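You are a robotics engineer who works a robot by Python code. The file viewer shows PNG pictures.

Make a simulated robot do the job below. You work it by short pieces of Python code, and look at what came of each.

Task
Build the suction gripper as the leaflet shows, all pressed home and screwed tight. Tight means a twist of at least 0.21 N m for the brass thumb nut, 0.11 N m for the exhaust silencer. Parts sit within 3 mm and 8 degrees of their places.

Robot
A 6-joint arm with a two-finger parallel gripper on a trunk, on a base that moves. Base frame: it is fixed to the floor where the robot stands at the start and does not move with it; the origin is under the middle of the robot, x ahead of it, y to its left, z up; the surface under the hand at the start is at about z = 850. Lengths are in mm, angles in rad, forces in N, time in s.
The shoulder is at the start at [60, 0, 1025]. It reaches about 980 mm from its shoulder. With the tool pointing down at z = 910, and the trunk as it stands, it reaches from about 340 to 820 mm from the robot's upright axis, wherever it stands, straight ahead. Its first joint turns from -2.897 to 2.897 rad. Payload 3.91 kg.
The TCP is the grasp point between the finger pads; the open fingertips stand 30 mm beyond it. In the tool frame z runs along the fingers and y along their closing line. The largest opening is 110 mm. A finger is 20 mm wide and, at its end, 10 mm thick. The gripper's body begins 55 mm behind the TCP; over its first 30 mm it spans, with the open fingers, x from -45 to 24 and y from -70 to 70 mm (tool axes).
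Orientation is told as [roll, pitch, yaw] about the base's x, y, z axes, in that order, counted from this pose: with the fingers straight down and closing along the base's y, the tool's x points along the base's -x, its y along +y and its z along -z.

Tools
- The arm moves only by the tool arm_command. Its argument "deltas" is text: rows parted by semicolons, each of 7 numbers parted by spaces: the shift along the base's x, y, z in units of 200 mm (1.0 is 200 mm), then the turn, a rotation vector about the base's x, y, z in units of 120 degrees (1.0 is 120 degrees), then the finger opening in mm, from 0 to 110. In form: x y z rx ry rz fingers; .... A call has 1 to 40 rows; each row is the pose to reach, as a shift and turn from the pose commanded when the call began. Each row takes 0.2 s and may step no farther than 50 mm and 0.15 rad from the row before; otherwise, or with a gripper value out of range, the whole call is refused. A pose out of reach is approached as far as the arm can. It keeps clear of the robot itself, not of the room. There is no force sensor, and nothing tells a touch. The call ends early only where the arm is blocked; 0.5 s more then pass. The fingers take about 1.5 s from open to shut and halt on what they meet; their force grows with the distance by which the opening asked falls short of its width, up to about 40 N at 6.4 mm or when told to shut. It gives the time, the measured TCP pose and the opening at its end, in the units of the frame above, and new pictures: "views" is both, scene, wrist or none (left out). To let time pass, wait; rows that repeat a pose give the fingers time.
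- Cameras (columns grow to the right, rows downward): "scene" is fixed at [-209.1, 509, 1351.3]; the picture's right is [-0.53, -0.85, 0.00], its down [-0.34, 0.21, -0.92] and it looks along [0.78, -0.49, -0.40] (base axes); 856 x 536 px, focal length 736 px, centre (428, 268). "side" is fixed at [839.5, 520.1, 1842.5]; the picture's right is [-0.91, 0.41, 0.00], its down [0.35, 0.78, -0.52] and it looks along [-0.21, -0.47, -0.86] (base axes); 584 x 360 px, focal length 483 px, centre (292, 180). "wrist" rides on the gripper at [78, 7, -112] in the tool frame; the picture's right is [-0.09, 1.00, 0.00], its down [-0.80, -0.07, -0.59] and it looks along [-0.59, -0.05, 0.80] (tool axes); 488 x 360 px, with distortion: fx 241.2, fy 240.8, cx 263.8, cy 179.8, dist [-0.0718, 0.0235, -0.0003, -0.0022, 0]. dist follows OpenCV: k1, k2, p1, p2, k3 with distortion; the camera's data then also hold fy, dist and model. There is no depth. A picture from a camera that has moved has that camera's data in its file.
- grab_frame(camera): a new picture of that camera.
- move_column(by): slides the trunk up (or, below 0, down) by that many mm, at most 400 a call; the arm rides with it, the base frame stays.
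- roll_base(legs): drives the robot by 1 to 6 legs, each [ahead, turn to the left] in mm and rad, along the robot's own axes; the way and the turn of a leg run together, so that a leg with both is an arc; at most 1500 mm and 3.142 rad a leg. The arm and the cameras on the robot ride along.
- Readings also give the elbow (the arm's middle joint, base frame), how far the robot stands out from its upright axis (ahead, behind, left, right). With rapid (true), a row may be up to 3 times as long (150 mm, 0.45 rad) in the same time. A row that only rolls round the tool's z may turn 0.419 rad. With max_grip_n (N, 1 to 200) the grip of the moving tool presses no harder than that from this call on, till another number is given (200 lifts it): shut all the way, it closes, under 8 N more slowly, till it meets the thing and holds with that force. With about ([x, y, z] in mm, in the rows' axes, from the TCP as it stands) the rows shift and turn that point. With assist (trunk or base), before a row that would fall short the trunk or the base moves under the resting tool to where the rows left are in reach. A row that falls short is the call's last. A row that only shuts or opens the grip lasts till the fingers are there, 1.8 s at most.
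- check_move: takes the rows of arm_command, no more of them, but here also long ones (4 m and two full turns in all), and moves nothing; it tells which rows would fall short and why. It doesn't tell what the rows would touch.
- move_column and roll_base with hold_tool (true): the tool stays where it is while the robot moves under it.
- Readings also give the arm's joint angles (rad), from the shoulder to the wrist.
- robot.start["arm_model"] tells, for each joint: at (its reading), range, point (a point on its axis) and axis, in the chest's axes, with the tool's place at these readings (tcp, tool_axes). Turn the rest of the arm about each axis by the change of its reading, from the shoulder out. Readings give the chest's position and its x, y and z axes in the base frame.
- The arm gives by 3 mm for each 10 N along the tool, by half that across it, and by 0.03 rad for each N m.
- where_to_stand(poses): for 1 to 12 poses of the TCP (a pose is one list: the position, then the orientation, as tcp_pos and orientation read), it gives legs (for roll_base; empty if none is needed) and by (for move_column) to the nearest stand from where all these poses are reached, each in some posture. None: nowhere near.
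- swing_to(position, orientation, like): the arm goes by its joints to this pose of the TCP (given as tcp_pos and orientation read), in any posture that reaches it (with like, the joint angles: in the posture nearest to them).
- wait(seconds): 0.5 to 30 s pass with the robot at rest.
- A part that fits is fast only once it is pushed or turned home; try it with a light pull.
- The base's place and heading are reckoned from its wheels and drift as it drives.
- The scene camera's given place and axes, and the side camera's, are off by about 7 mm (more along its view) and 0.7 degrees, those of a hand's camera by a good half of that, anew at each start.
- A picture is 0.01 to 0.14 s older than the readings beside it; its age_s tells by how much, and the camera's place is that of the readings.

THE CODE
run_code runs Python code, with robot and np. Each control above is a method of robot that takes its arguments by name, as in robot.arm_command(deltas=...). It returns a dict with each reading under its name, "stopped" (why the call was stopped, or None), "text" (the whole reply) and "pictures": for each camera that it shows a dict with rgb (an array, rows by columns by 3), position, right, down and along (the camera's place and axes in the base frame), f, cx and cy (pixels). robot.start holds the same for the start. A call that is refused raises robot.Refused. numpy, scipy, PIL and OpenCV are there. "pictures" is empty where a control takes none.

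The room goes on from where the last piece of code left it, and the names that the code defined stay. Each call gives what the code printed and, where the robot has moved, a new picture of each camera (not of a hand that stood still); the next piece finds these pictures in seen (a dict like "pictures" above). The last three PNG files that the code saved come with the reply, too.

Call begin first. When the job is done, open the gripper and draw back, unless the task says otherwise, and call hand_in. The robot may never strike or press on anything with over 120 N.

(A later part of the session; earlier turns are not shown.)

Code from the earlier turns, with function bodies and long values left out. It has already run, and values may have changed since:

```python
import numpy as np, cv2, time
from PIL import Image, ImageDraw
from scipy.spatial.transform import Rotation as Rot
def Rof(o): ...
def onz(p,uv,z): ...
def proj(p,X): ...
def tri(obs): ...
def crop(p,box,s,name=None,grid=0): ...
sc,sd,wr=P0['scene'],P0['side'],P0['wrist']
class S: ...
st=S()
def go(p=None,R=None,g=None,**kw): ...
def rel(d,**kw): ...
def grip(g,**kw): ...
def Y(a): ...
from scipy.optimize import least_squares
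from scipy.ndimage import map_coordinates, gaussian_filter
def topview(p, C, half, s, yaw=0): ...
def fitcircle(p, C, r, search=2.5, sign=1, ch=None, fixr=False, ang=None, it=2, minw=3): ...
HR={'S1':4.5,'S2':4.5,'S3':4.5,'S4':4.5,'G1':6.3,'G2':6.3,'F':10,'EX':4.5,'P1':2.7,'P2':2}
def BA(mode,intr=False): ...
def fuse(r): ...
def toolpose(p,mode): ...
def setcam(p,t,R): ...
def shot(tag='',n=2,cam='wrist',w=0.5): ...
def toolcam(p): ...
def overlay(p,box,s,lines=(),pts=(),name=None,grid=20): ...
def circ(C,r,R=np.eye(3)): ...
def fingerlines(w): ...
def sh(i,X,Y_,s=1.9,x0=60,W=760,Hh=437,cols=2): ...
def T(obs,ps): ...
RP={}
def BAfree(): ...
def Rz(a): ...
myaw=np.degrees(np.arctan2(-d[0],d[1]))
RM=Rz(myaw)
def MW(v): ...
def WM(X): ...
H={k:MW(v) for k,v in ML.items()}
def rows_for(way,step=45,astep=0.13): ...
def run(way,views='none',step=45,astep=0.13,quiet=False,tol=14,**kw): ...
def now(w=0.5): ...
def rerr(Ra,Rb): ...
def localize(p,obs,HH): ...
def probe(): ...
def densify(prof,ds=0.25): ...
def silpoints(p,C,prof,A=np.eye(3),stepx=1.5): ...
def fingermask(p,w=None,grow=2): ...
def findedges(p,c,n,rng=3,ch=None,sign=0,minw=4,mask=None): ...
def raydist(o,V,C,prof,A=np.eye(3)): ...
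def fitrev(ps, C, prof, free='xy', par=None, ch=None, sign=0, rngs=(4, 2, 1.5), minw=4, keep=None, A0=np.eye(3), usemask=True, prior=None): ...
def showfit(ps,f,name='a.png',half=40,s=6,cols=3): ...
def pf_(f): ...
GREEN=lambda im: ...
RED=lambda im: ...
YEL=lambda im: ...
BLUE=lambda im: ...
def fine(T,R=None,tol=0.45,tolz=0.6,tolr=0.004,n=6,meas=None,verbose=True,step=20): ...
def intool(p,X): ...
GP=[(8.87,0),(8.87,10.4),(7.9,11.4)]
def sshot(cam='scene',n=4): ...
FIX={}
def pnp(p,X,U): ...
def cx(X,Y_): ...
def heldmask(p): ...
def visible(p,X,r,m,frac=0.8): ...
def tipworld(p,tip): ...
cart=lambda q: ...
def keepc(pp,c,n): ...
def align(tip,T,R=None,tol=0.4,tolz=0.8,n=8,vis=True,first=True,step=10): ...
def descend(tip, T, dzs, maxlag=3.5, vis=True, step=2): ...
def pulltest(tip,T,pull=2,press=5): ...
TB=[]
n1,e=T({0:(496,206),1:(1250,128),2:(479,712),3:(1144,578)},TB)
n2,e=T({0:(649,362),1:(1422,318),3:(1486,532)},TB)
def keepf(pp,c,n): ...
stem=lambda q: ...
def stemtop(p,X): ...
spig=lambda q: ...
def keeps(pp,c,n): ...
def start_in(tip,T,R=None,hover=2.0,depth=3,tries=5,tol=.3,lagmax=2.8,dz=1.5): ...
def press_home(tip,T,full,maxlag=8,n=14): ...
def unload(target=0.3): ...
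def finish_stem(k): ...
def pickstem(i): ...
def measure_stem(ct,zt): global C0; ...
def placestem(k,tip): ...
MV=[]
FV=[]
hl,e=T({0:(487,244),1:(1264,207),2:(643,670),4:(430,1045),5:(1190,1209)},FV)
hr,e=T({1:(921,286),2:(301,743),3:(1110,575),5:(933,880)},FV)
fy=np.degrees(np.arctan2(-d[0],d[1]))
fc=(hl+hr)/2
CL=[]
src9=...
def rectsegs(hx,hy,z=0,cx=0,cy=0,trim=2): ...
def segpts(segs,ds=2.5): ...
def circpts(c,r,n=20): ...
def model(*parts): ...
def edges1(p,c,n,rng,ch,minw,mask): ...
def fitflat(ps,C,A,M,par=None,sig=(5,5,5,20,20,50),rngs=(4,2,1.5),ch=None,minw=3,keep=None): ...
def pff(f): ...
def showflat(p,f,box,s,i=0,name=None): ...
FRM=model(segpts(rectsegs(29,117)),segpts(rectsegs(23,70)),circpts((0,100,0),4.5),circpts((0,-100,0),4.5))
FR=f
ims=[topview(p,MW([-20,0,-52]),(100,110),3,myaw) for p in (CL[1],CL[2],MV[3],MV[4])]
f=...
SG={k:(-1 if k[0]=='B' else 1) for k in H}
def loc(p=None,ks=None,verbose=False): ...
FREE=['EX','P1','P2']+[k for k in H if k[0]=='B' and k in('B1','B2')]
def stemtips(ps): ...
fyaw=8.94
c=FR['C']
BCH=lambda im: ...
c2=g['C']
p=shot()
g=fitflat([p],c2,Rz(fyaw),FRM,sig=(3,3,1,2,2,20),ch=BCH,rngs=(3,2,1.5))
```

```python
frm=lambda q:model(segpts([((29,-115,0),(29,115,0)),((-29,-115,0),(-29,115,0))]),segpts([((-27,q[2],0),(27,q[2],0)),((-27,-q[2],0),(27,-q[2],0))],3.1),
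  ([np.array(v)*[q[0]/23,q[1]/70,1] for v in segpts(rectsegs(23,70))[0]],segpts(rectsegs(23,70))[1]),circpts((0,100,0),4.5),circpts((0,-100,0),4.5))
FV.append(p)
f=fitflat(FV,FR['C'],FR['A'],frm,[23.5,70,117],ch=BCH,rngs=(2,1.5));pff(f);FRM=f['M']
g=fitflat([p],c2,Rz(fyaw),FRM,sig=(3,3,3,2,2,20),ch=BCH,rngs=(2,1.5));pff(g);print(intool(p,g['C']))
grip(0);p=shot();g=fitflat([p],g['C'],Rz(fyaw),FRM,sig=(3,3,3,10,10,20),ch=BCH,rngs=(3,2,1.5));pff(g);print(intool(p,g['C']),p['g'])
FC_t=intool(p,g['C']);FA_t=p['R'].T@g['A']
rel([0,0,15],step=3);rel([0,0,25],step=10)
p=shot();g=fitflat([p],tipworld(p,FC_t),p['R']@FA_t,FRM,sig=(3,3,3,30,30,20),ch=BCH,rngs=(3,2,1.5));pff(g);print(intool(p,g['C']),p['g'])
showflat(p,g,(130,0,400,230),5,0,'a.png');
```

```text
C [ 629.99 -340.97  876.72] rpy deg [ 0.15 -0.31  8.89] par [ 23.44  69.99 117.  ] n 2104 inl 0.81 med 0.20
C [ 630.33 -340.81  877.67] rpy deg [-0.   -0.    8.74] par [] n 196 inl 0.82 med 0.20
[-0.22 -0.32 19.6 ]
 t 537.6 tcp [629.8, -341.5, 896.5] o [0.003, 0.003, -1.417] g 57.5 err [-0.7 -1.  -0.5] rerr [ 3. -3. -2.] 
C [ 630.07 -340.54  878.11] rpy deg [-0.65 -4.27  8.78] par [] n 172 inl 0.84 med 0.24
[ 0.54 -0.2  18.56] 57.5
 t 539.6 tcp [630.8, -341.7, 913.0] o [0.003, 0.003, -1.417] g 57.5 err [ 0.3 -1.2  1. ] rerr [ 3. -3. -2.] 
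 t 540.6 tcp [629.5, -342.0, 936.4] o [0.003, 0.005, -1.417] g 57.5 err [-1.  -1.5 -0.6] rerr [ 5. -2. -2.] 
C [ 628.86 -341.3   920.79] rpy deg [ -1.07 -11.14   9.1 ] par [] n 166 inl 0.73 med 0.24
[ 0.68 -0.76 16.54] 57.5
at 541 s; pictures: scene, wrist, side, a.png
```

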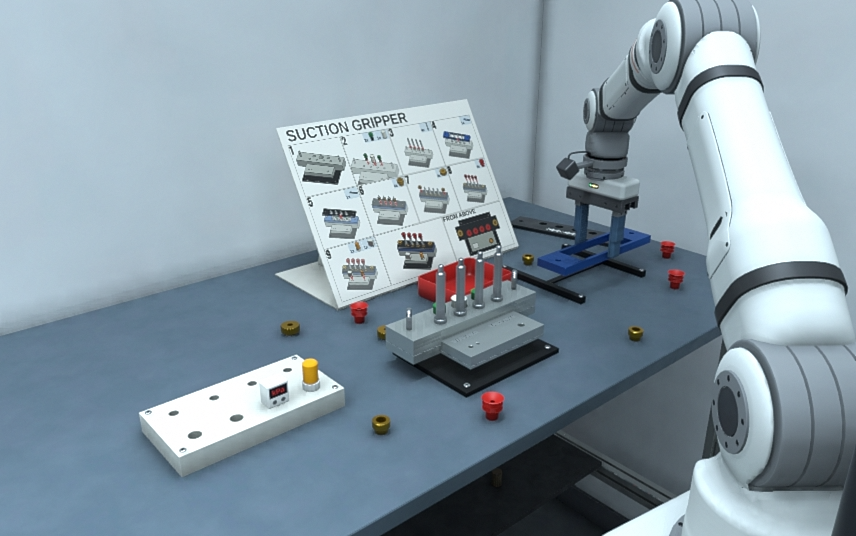

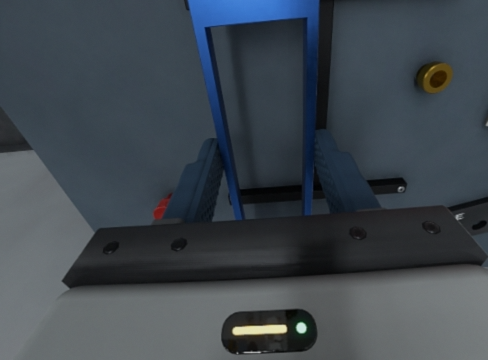

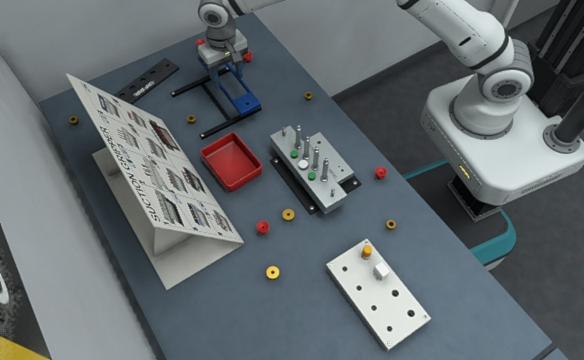

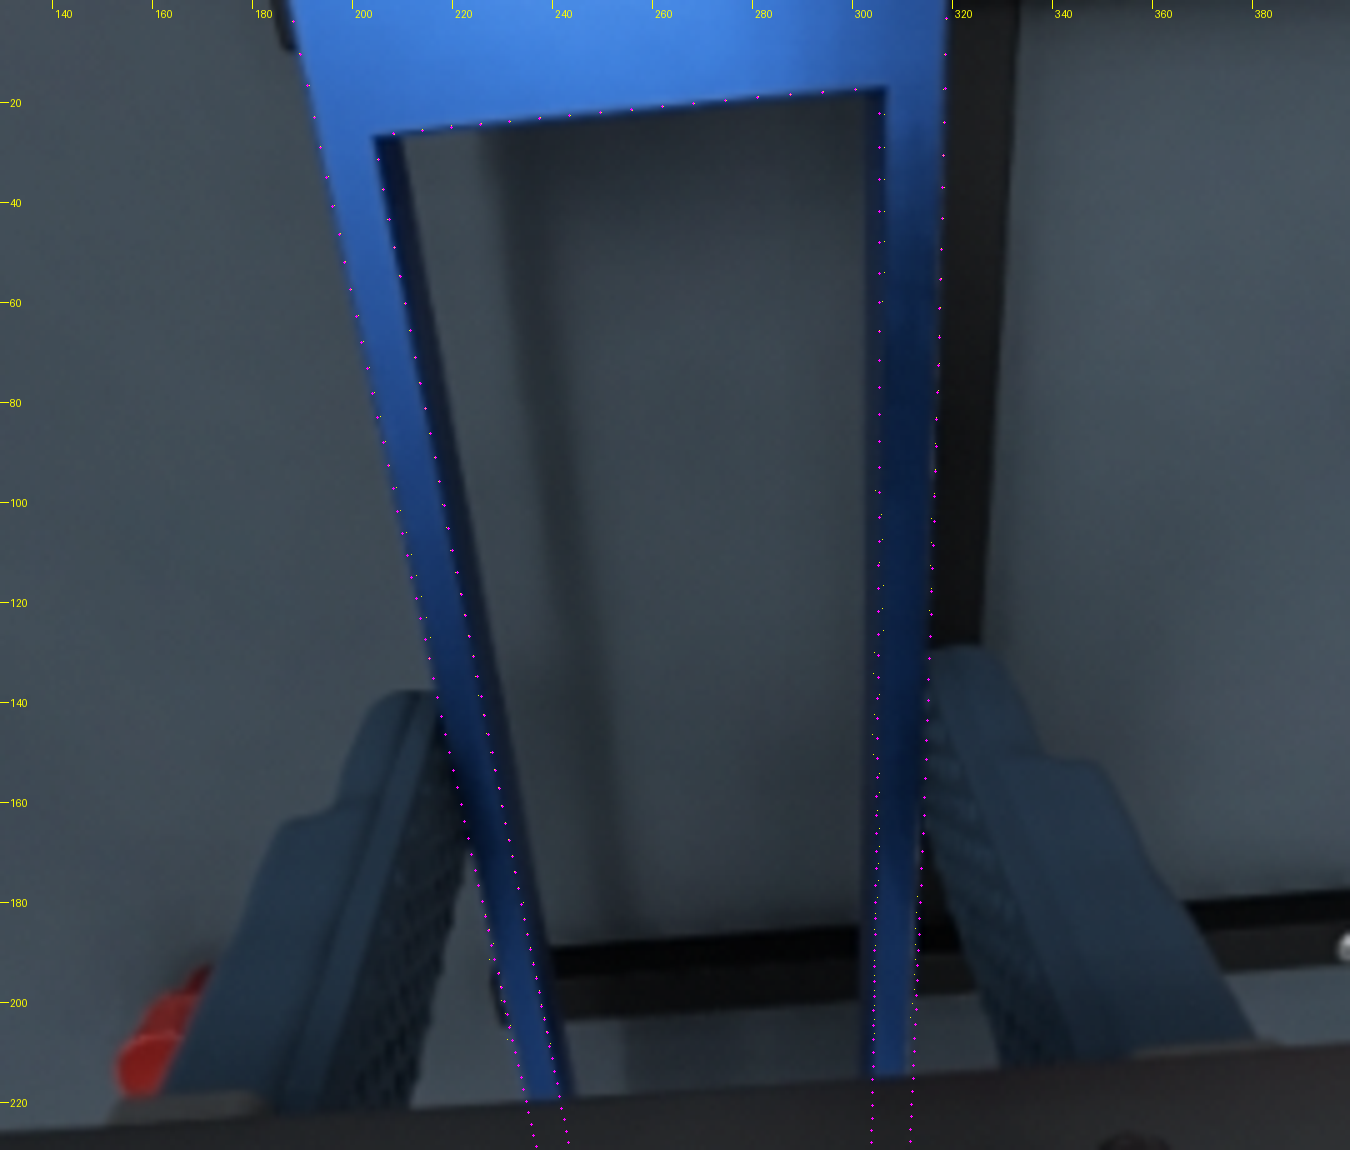

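```python
src9=src9.replace("return np.r_[np.concatenate([((proj(p,W[ok])-E)*n).sum(1)/.3 for p,(ok,E,n) in zip(ps,data) if ok.any()]),3*(x-x0)/sg]",
"r=np.concatenate([((proj(p,W[ok])-E)*n).sum(1)/.3 for p,(ok,E,n) in zip(ps,data) if ok.any()]);fs=1.2 if rg<3 else 2.5\n            return np.r_[np.sign(r)*fs*np.sqrt(np.log1p((r/fs)**2)),4*(x-x0)/sg]").replace("o=least_squares(f,x,loss='cauchy',f_scale=1 if rg<3 else 2.5)","o=least_squares(f,x)")
open('h9.py','w').write(src9);exec(src9)
FC_t=np.array([.3,-.2,19.3]);FA_t=Y(0).T@Rz(90)
print(FA_t)
go([st.p[0],st.p[1],1060],step=25)
go(MW([10,0,150]),Y(myaw-90),step=25)
go(MW([10,0,125]),step=12)
st.held=None
p=loc(shot(n=3),verbose=True);s=sshot()
g=fitflat([p],tipworld(p,FC_t),p['R']@FA_t,FRM,sig=(3,3,1,10,5,20),ch=BCH,rngs=(3,2,1.5));pff(g);print(intool(p,g['C']))
A=showflat(p,g,(130,0,400,230),3.5,0)
g2=fitflat([p,s],g['C'],g['A'],FRM,sig=(3,3,1,10,5,20),rngs=(2,1.5));pff(g2);print(intool(p,g2['C']))
u=proj(s,g['C']);showflat(s,g2,(u[0]-90,u[1]-50,u[0]+80,u[1]+50),8.5,1,'b.png')
Image.fromarray(A).save('a.png')
```

```text
[[-0.  1.  0.]
 [ 1.  0.  0.]
 [ 0.  0. -1.]]
 t 542.5 tcp [625.6, -339.4, 1060.8] o [0.003, 0.003, -1.417] g 57.5 err [-4.9  1.1  0.8] rerr [ 3. -3. -2.] 
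 t 545.7 tcp [554.0, -22.7, 1062.7] o [0.003, 0.003, -1.417] g 57.5 err [ 0.  -3.6  0.9] rerr [ 3. -3. -0.] 
 t 546.7 tcp [552.1, -22.0, 1038.0] o [0.003, 0.003, -1.417] g 57.5 err [-1.9 -2.9  1.2] rerr [ 3. -3. -0.] 
loc ['P1', 'P2', 'B1'] [-0.32 -0.35 -0.14 -0.29 -0.06  0.21] 0.13475769850221317
C [ 552.66  -20.54 1018.36] rpy deg [-0.22 -0.08  8.91] par [] n 167 inl 0.89 med 0.32
[ 0.7   0.12 19.86]
C [ 552.56  -20.63 1017.09] rpy deg [ 0.01 -0.1   8.78] par [] n 536 inl 0.87 med 0.23
[ 0.63 -0.   21.13]
at 547 s; pictures: scene, wrist, side, b.png, a.png
```

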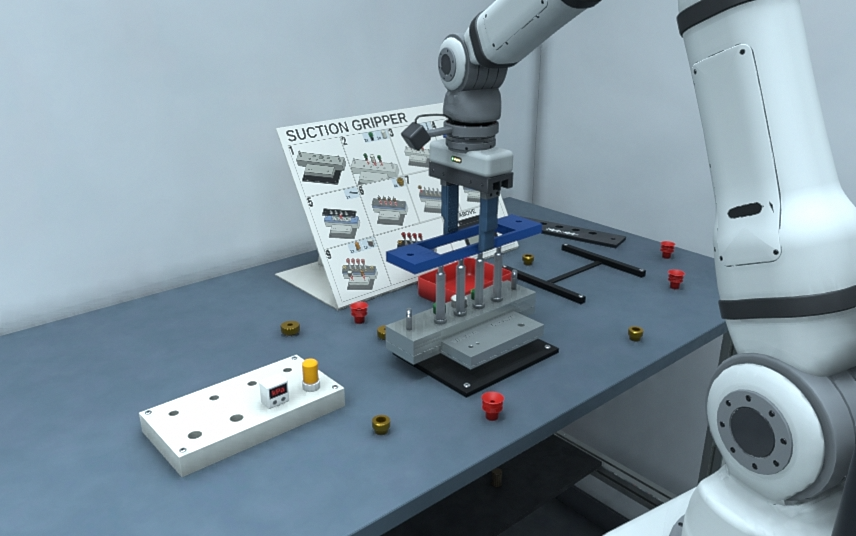

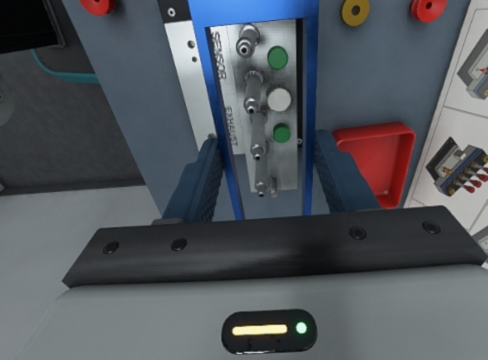

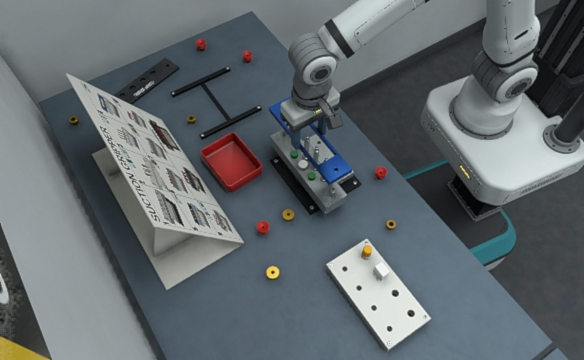

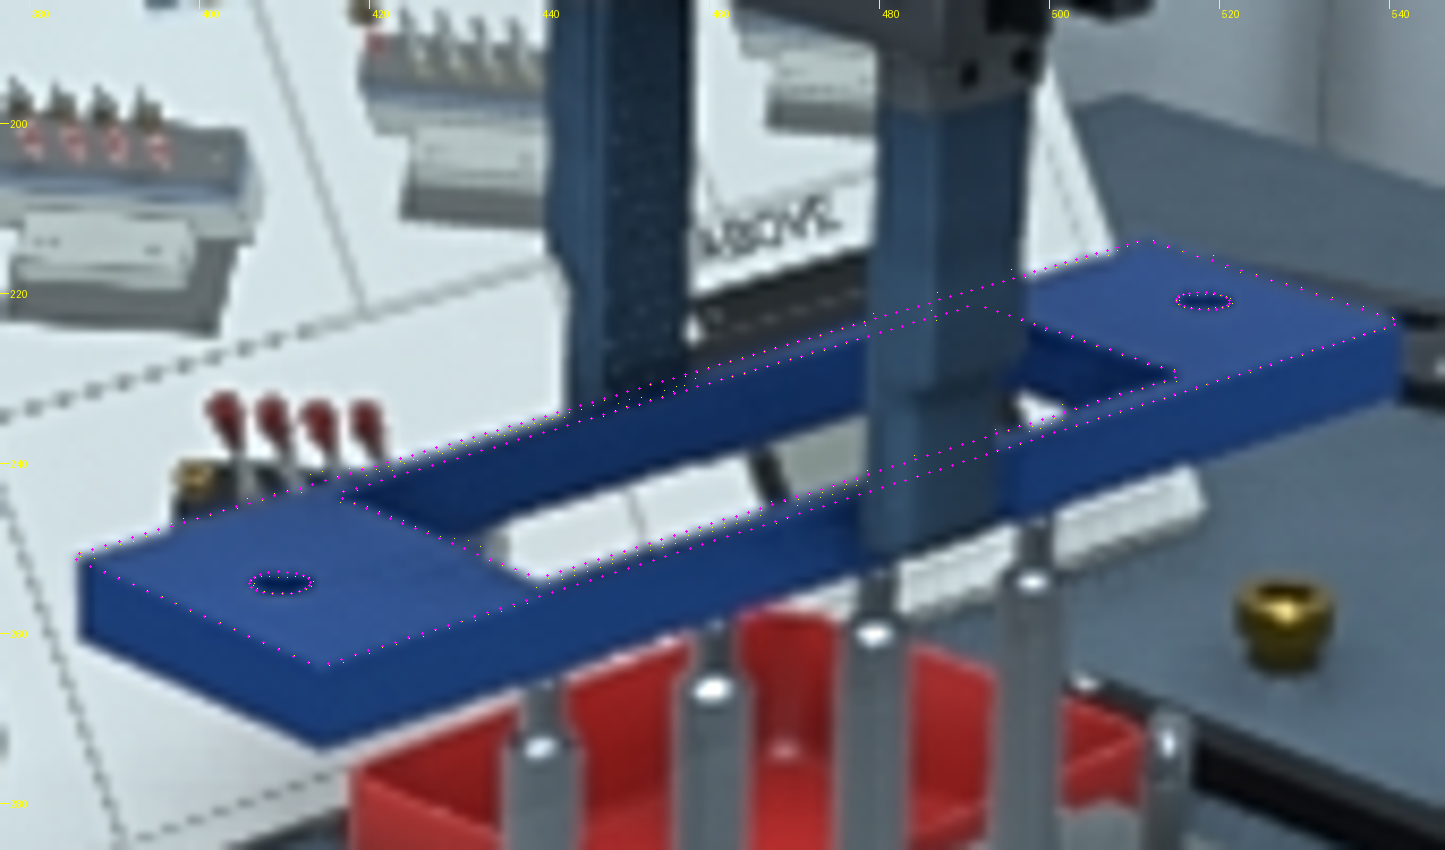

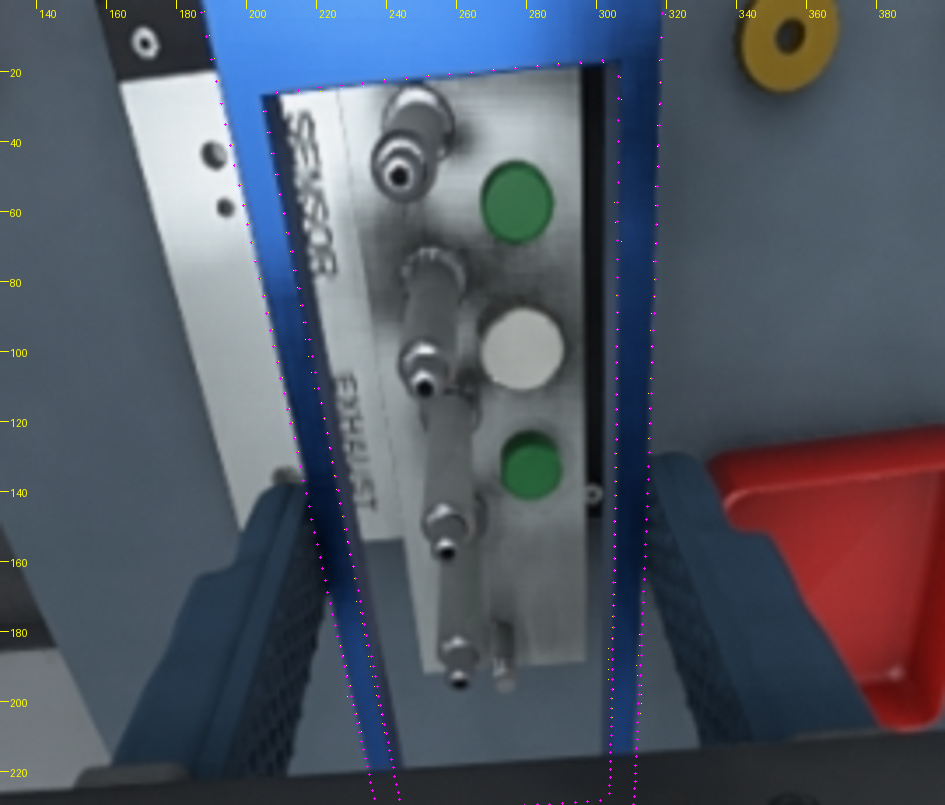

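```python
def fitthick(s,g,q0=13):
    M=lambda q:model(segpts([((-29,-115,-q[0]),(-29,115,-q[0])),((-27,117,-q[0]),(27,117,-q[0]))]),segpts([((-29,-115,0),(-29,115,0)),((-27,117,0),(27,117,0))]))
    return fitflat([s],g['C'],g['A'],M,[q0],sig=(.1,.1,1,1,1,1),rngs=(2,1.5))
pff(fitthick(s,g2))
USEG=['G1','G2']
def loc(p=None,ks=None,verbose=False):
    p=shot(n=1) if p is None else p
    m=heldmask(p);obs={};HH=dict(H)
    for k in (ks or FREE):
        if not visible(p,H[k],HR[k]+.5,m): continue
        f=fitcircle(p,H[k],HR[k],search=1.8 if HR[k]>3 else 1.4,minw=2 if SG[k]>0 else 6,sign=SG[k])
        if f and f['inl']>0.7 and abs(f['r']-HR[k])<0.45: obs[k]=f['uv']
    for k in USEG:
        if not visible(p,H[k]+[0,0,11],9.5,m,1): continue
        try: f=fitrev([p],H[k],GP,'xy',rngs=(2.5,1.5),keep=lambda pp,c,n:n[:,1]>-.3)
        except Exception: continue
        if f['inl']>.7 and f['n']>15: obs[k+'t']=proj(p,f['C']+[0,0,11]);HH[k+'t']=H[k]+[0,0,11]
    if obs: localize(p,obs,HH)
    p['obs']=obs
    if verbose or len(obs)<2: print('loc',list(obs),p.get('dv'),p.get('rms'))
    st.pic=p
    return p
p=loc(p,verbose=True)
tipF=np.array([.65,.05,34.])
go(MW([10,0,85]),step=8);p=loc(verbose=True)
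align(tipF,MW([10,0,33]),Y(myaw-90),tol=.35,step=5)
p=loc(shot(n=2),verbose=True);s=sshot()
g2=fitflat([p,s],tipworld(p,tipF-[0,0,13.5]),p['R']@FA_t,FRM,sig=(3,3,1,10,5,20),rngs=(2,1.5));pff(g2);print(intool(p,g2['C']),[WM(g2['C']+g2['A']@[0,y,0]) for y in(100,-100)])
u=proj(s,g2['C']);showflat(s,g2,(u[0]-90,u[1]-40,u[0]+80,u[1]+60),8.5,1,'b.png');
```

```text
C [ 552.55  -20.64 1017.1 ] rpy deg [ 0.01 -0.11  8.78] par [13.22] n 217 inl 0.85 med 0.10
loc ['P1', 'P2', 'B1', 'G1t', 'G2t'] [-0.56 -0.33 -1.42 -0.44  0.21  1.42] 0.15465882893771307
 t 548.6 tcp [554.8, -19.5, 998.3] o [0.003, 0.003, -1.417] g 57.5 err [ 0.8 -0.4  1.5] rerr [ 3. -3. -0.] 
loc ['P1', 'P2', 'B1', 'G2t'] [-1.16 -0.76 -1.74 -0.09  0.34  0.77] 0.08493408115791214
align 4 tip err [-0.12  0.08 -0.35] rot [ 2.5 -1.9  3. ]
loc ['P1', 'P2', 'B1', 'G1t', 'G2t'] [-1.28 -0.59 -1.5  -0.14  0.72  1.83] 0.15057560648138377
C [553.95 -19.47 958.64] rpy deg [ 0.05 -0.24  8.9 ] par [] n 538 inl 0.85 med 0.25
[ 0.25  0.19 19.8 ] [array([ 9.79, 99.61, 46.93]), array([  10.08, -100.39,   46.75])]
at 555 s; pictures: scene, wrist, side, b.png
```

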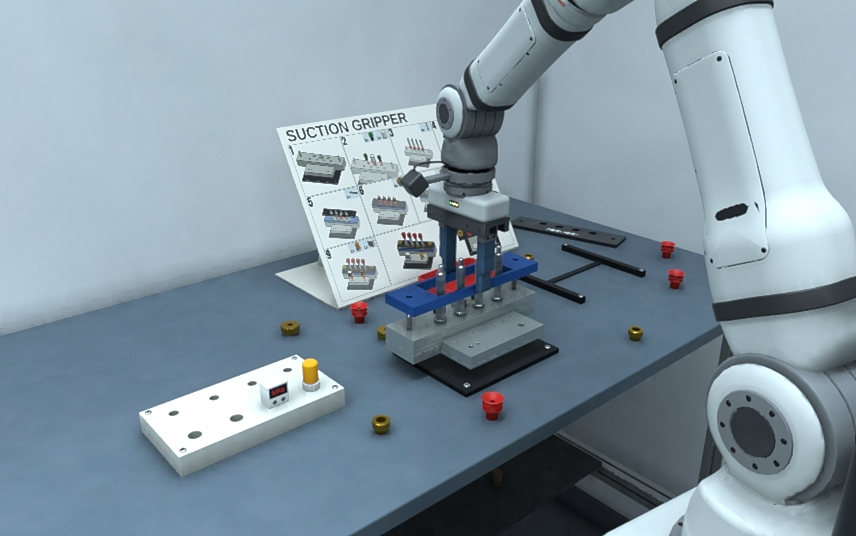

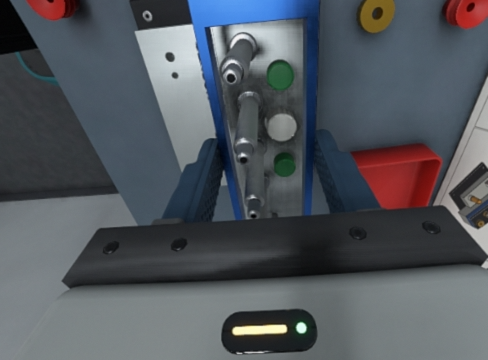

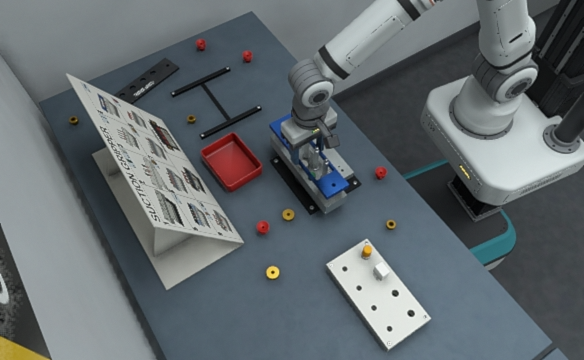

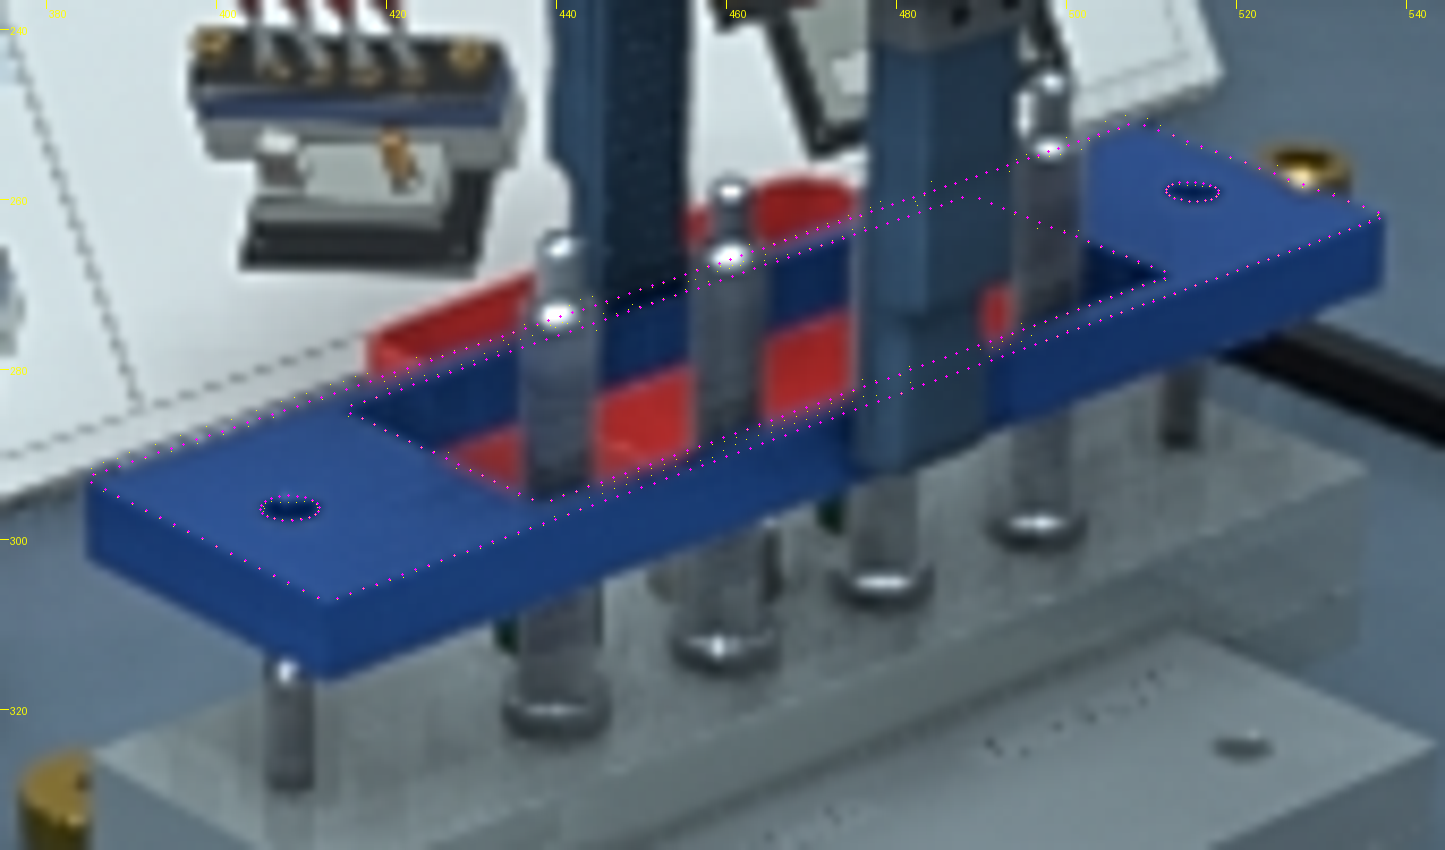

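```python
def flatstate(M,Ct,At,ends=100,ch=None,keep=None):
    p=loc(shot(n=1));s=sshot(n=2)
    g=fitflat([p,s],tipworld(p,Ct),p['R']@At,M,sig=(2,2,2,25,5,10),rngs=(2.5,1.5),ch=ch,keep=keep)
    e=[WM(g['C']+g['A']@[0,y,0]) for y in(ends,-ends)]
    lag=fuse(st.last)[0][2]-st.p[2]
    print('ends',e[0],e[1],'tool',intool(p,g['C']),'lag %.1f inl %.2f'%(lag,g['inl']))
    return g,e,lag,p,s
FC_t=np.array([.3,.1,20.])
for i in range(7):
    rel([0,0,-1.5],quiet=True)
    g,e,lag,p,s=flatstate(FRM,FC_t,FA_t)
    if abs(e[0][2]-e[1][2])>1.8 or lag>3.5: print('caught');break
u=proj(s,g['C']);showflat(s,g,(u[0]-90,u[1]-40,u[0]+80,u[1]+60),8.5,1,'b.png');
```

```text
ends [ 10.81 100.26  45.45] [ 11.37 -99.74  45.37] tool [ 0.28  0.11 19.53] lag 1.5 inl 0.86
ends [10.5  99.52 44.26] [  10.95 -100.48   44.27] tool [ 0.27  0.14 19.58] lag 1.7 inl 0.85
ends [10.73 99.39 43.21] [  11.03 -100.61   43.29] tool [ 0.27  0.17 19.59] lag 1.2 inl 0.86
ends [ 10.35 100.06  41.14] [ 10.37 -99.94  41.16] tool [ 0.26  0.2  19.53] lag 0.9 inl 0.86
ends [ 10.61 100.03  39.48] [ 10.91 -99.97  39.46] tool [ 0.23  0.21 19.6 ] lag 1.4 inl 0.87
ends [ 9.79 99.82 38.16] [  10.19 -100.18   38.09] tool [ 0.23  0.17 19.58] lag 1.2 inl 0.89
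ends [  9.48 100.49  36.03] [  9.9  -99.51  35.99] tool [ 0.27  0.18 19.75] lag 0.8 inl 0.87
at 562 s; pictures: scene, wrist, side, b.png
```

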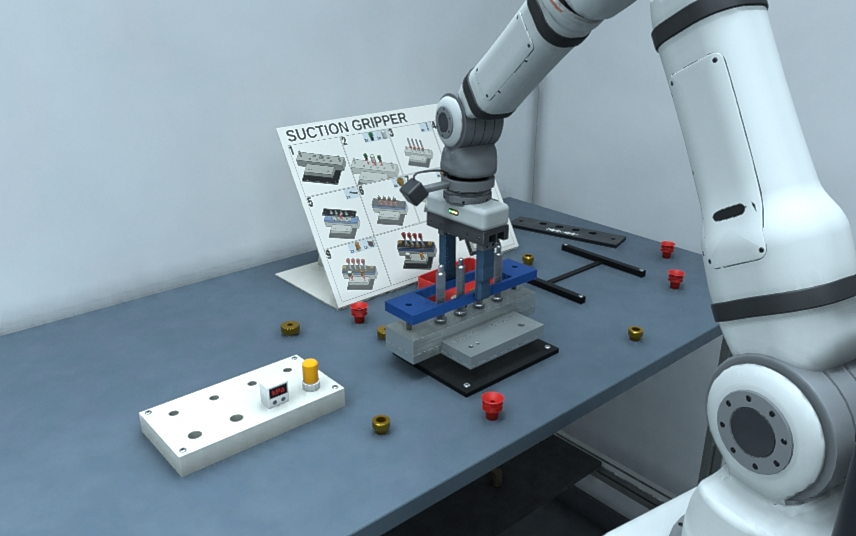

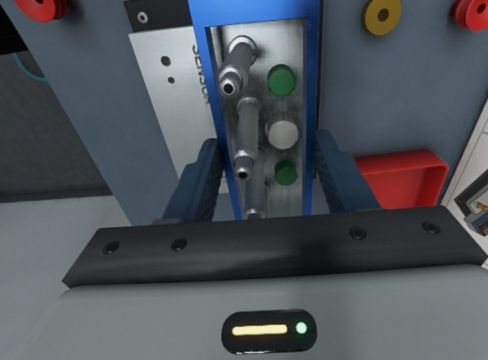

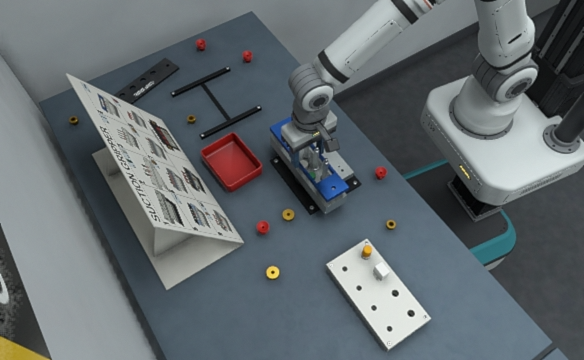

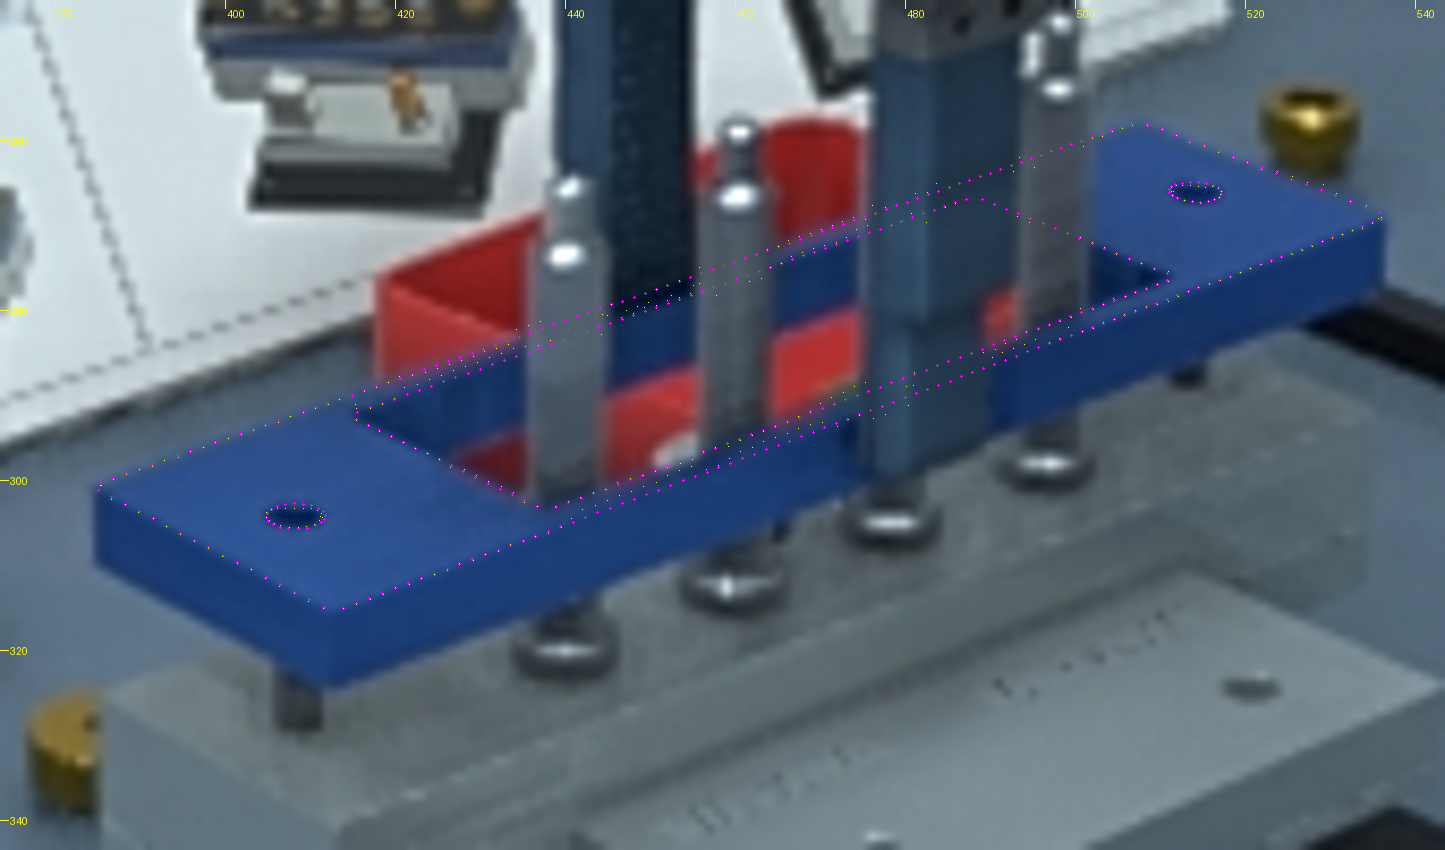

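```python
for dz in [4,4,3,3,3,3,2,2,2,2]:
    rel([0,0,-dz],quiet=True,step=2)
    g,e,lag,p,s=flatstate(FRM,FC_t,FA_t)
    if abs(e[0][2]-e[1][2])>1.8 or lag>4.5: print('stop');break
u=proj(s,g['C']);showflat(s,g,(u[0]-90,u[1]-70,u[0]+80,u[1]+50),8.5,1,'b.png');
```

```text
ends [ 9.99 99.62 32.99] [  10.22 -100.38   32.98] tool [ 0.28  0.19 19.88] lag 1.8 inl 0.86
ends [10.19 99.68 28.19] [  10.62 -100.32   27.9 ] tool [ 0.36  0.15 19.45] lag 0.8 inl 0.86
ends [10.34 99.73 26.67] [  10.75 -100.27   25.98] tool [ 0.3   0.1  19.52] lag 2.1 inl 0.87
ends [10.36 99.83 21.97] [  10.64 -100.17   22.09] tool [ 0.26  0.09 19.59] lag 0.4 inl 0.83
ends [10.4  99.69 19.96] [  10.58 -100.31   19.83] tool [ 0.28  0.13 19.47] lag 1.4 inl 0.81
ends [ 10.46 100.02  16.33] [ 10.53 -99.98  16.42] tool [ 0.24  0.1  19.61] lag 1.0 inl 0.86
ends [ 10.41 100.25  15.51] [ 10.62 -99.75  15.79] tool [ 0.25  0.12 19.52] lag 2.6 inl 0.89
ends [10.64 99.74 14.07] [  10.53 -100.26   14.43] tool [ 0.24  0.1  19.65] lag 2.5 inl 0.89
ends [10.6  99.74 14.04] [  10.48 -100.26   14.39] tool [ 0.25  0.08 19.51] lag 4.6 inl 0.88
stop
at 572 s; pictures: scene, wrist, side, b.png
```

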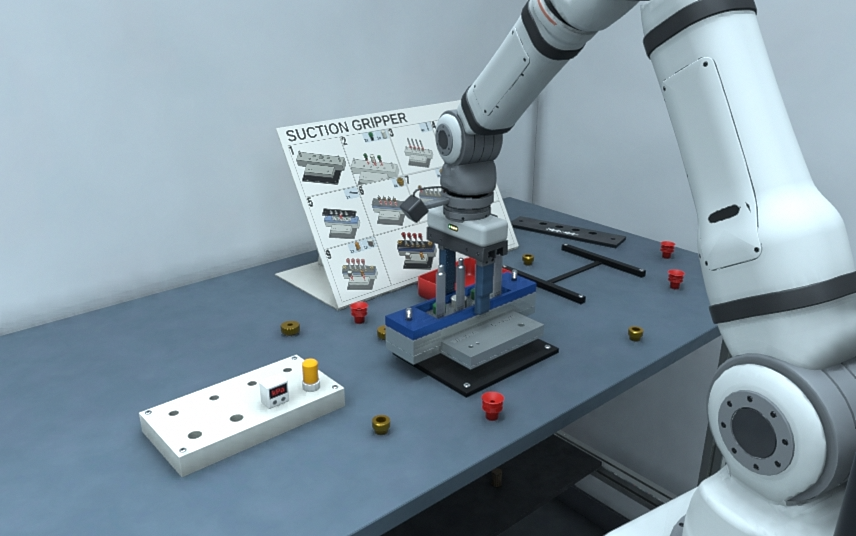

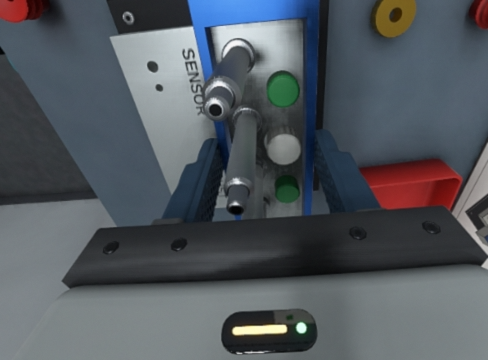

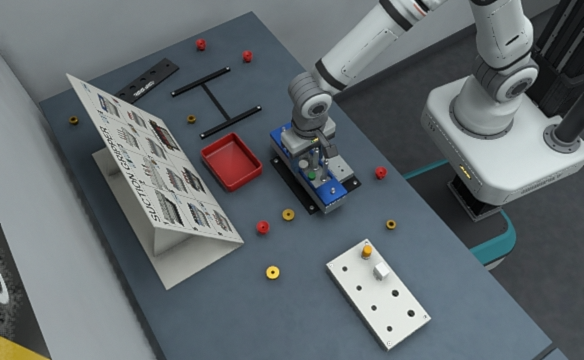

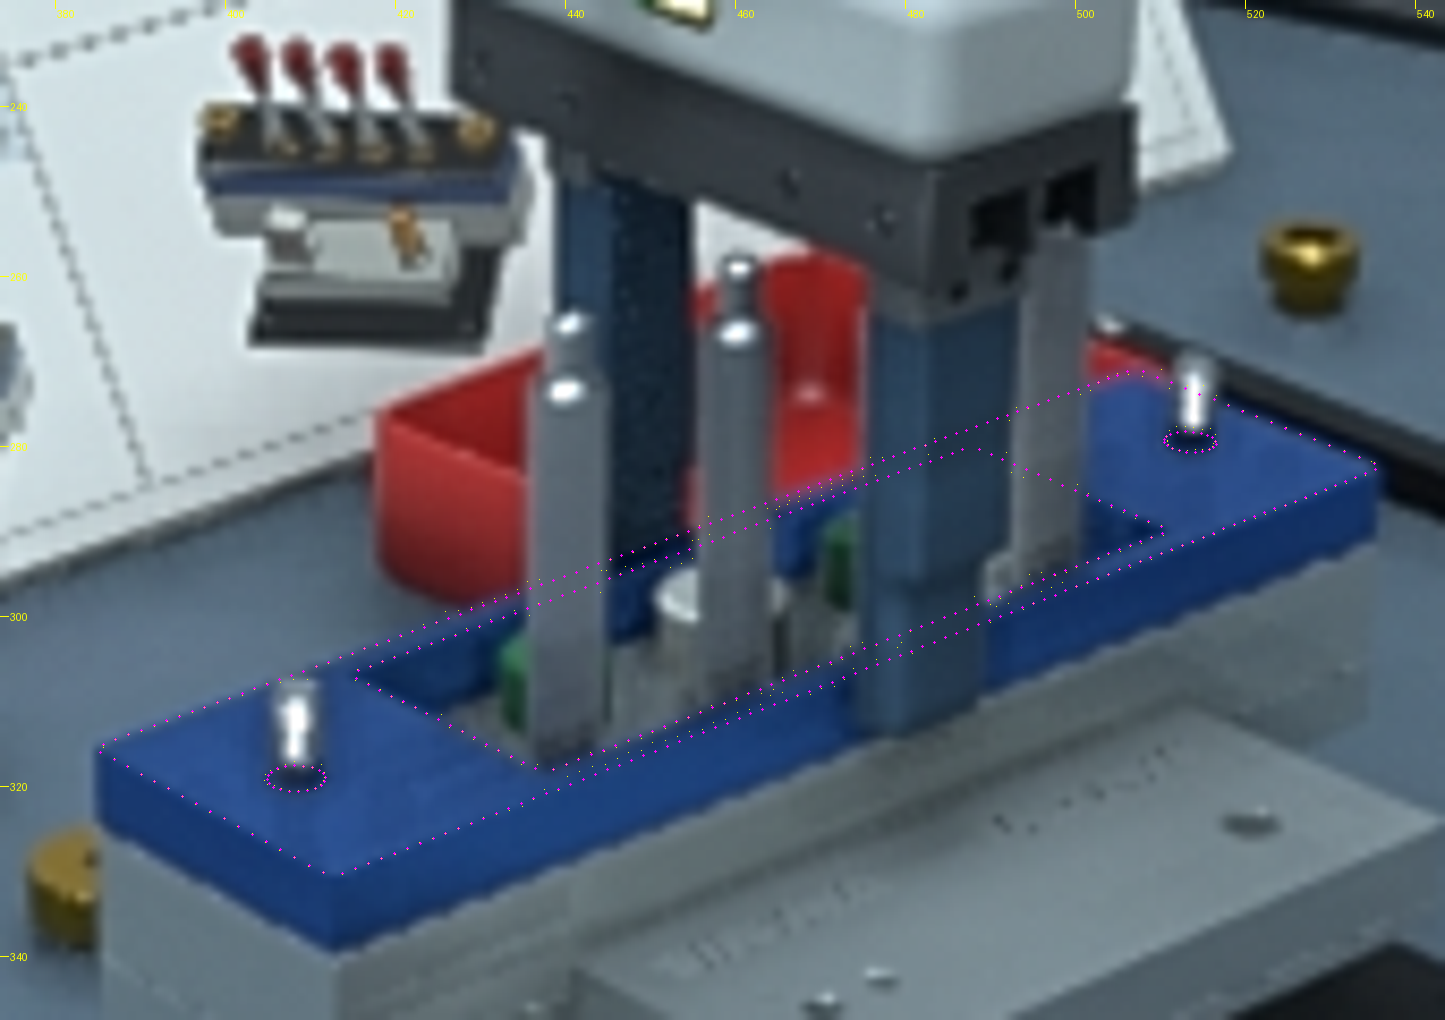

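```python
rel([0,0,-3],quiet=True,step=2);g,e,lag,p,s=flatstate(FRM,FC_t,FA_t)
rel([0,0,lag-1.2],quiet=True,step=3)
grip(72);rel([0,0,30],step=8);rel([0,0,75],step=20)
go(MW([-30,0,140]),Y(myaw))
p=loc(shot(n=2),verbose=True);s=sshot()
g=fitflat([p,s],MW([10,0,14]),RM,FRM,sig=(2,2,2,25,25,10),rngs=(2.5,1.5));pff(g);print(WM(g['C']))
pff(fitthick(s,g,14))
go(MW([-70,0,110]),Rof([0,np.radians(-25),np.radians(myaw)]));p=shot(n=3)
crop(p,(90,60,440,230),4.2,'a.png');
```

```text
ends [10.56 99.73 14.07] [  10.43 -100.27   14.41] tool [ 0.25  0.07 19.4 ] lag 7.5 inl 0.88
 t 574.6 tcp [555.9, -20.0, 946.6] o [-0.001, 0.004, -1.416] g 72.5 err [ 1.9 -0.3  1. ] rerr [4. 2. 1.] 
 t 575.9 tcp [555.3, -20.4, 976.1] o [-0.001, 0.004, -1.416] g 72.5 err [ 1.3 -0.7  0.5] rerr [4. 2. 1.] 
 t 577.2 tcp [555.4, -19.6, 1051.7] o [0.001, 0.004, -1.416] g 72.5 err [1.4 0.1 1.1] rerr [ 4. -0.  1.] 
 t 580.2 tcp [516.3, -24.5, 1053.4] o [-0.001, -0.001, 0.159] g 72.5 err [1.9 0.7 1.6] rerr [-1. -1.  5.] 
loc ['EX', 'P1', 'P2', 'B1', 'B2', 'G2t'] [-0.09 -0.03 -0.01 -0.34  0.19  0.03] 0.18772808972728808
C [554.41 -19.02 925.91] rpy deg [-0.02  0.24  8.84] par [] n 681 inl 0.89 med 0.21
[10.46 -0.02 14.11]
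C [554.41 -19.03 925.92] rpy deg [-0.01  0.23  8.84] par [13.51] n 226 inl 0.91 med 0.19
 t 581.8 tcp [476.4, -31.1, 1022.8] o [-0.003, -0.44, 0.159] g 72.5 err [1.5 0.2 1. ] rerr [-2. -4.  4.]
at 582 s; pictures: scene, wrist, side, a.png
```

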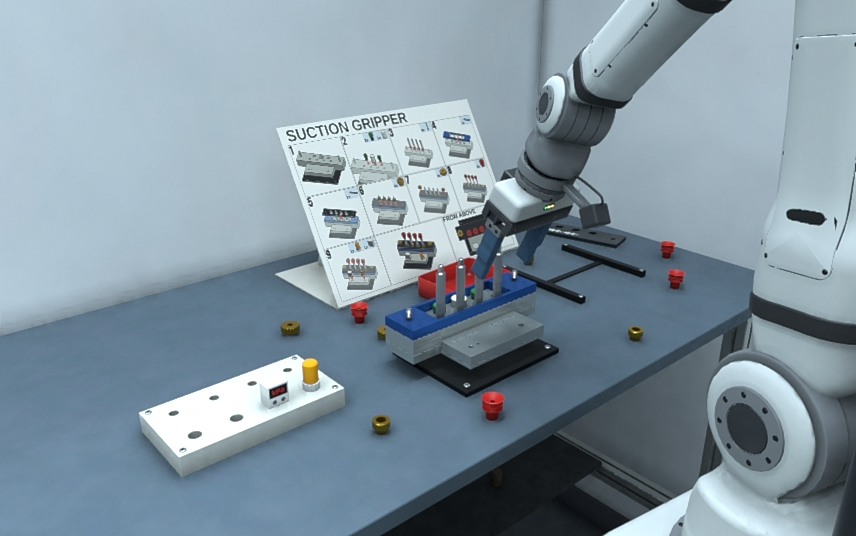

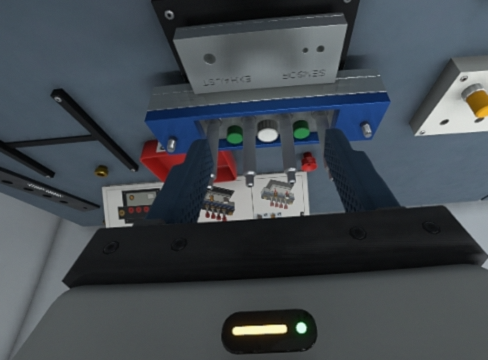

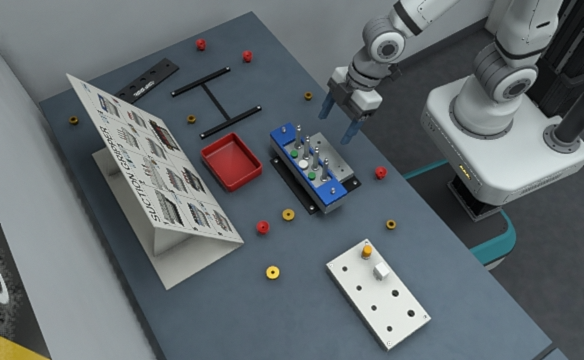

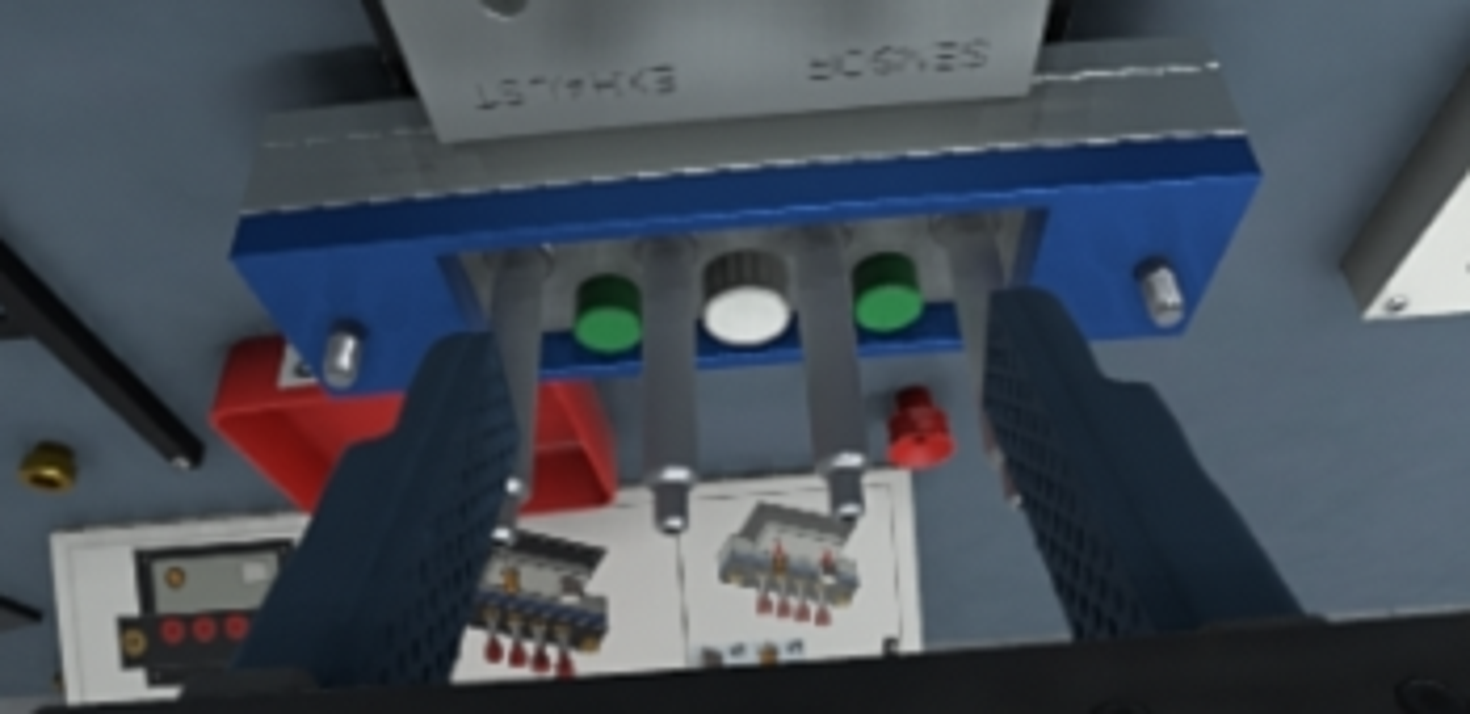

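```python
go(MW([-70,100,200]),Y(myaw))
d0=dict(sd);d0['cam']='side'
def cs(X,Y_): return ((X+.5)/3.5-.5+30,(Y_+.5)/3.5-.5)
PT=[(H['S1'],(1029,626)),(H['S2'],(997,587)),(H['S3'],(967,549)),(H['S4'],(937,512)),(H['G1'],(986,622)),(H['F'],(956,583)),(H['G2'],(925,545)),(H['EX']+[0,0,1],(1011,498)),(H['P1'],(1093,596)),
(H['B1'],(1138,639)),(MW([48.5,78,-52]),(987,728)),(MW([48.5,-78,-52]),(862,564)),(RP['screwFL'],(1384,1108)),(RP['screwBR'],(1054,929)),(RP['screwFR'],(1178,850)),(hl-[0,0,.5],(766,398)),(hr-[0,0,.5],(636,232)),(n1,(904,750)),(n2,(850,953)),(np.array([699.3,.4,884.5]),(780,697))]
d1=pnp(d0,np.array([a for a,b in PT]),np.array([cs(*b) for a,b in PT]))
FIX['side']={k:d1[k] for k in('position','right','down','along')}
ZT=852
print('table corners',onz(d1,cs(777,39),ZT),onz(d1,cs(32,358),ZT),'front',onz(d1,cs(1470,800),ZT),'back',onz(d1,cs(500,1259),ZT))
for n_,u,z in[('far bush',(153,420),ZT+10),('bush2',(565,414),ZT+10),('bush3',(974,335),ZT+10),('bush4',(1263,786),ZT+10),('cupA',(598,152),ZT+25),('cupB',(762,192),ZT+25),('cupC',(1228,603),ZT+25),('cupD',(816,795),ZT+25),('plate hole',(482,229),ZT+6),('pl c1',(475,203),ZT+6),('pl c2',(522,238),ZT+6)]:
    print(n_,onz(d1,cs(*u),z))
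d=sshot('side');s=sshot()
crop(d,(0,0,584,360),2.6,'a.png',20)
crop(s,(430,150,856,536),3,'b.png',20)
```

```text
t 583.5 tcp [461.9, 70.1, 1115.5] o [-0.004, -0.004, 0.155] g 72.5 err [2.3 2.6 3.7] rerr [-3. -5.  1.] 
[-3.42  5.45  8.59 -1.33 -1.1  -3.09] [-0.1  0.   0.1  0.1 -0.   0.1  0.1  0.2 -0.2  0.1  0.1 -0.2 -0.1  0.2  0.1  0.2  0.1  0.1  0.  -0.4 -0.5 -0.3 -0.5 -0.3  0.1  1.2  0.1 -0.2 -0.2
  0.1 -0.3 -0.1  0.1  0.1  0.2 -0.1  0.1 -0.5  0.   0.2]
table corners [ 450.48 -631.7   852.  ] [1106.51 -530.7   852.  ] front [313.58 239.19 852.  ] back [973.97 253.62 852.  ]
far bush [1031.82 -422.03  862.  ]
bush2 [ 751.79 -301.16  862.  ]
bush3 [ 442.36 -245.    862.  ]
bush4 [435.33 178.27 862.  ]
cupA [ 643.79 -536.15  877.  ]
cupB [ 538.8  -438.82  877.  ]
cupC [392.94  53.97 877.  ]
cupD [703.85  71.57 877.  ]
plate hole [ 753.14 -512.28  858.  ]
pl c1 [ 749.94 -542.53  858.  ]
pl c2 [ 726.82 -489.52  858.  ]
at 583 s; pictures: scene, wrist, side, a.png, b.png
```

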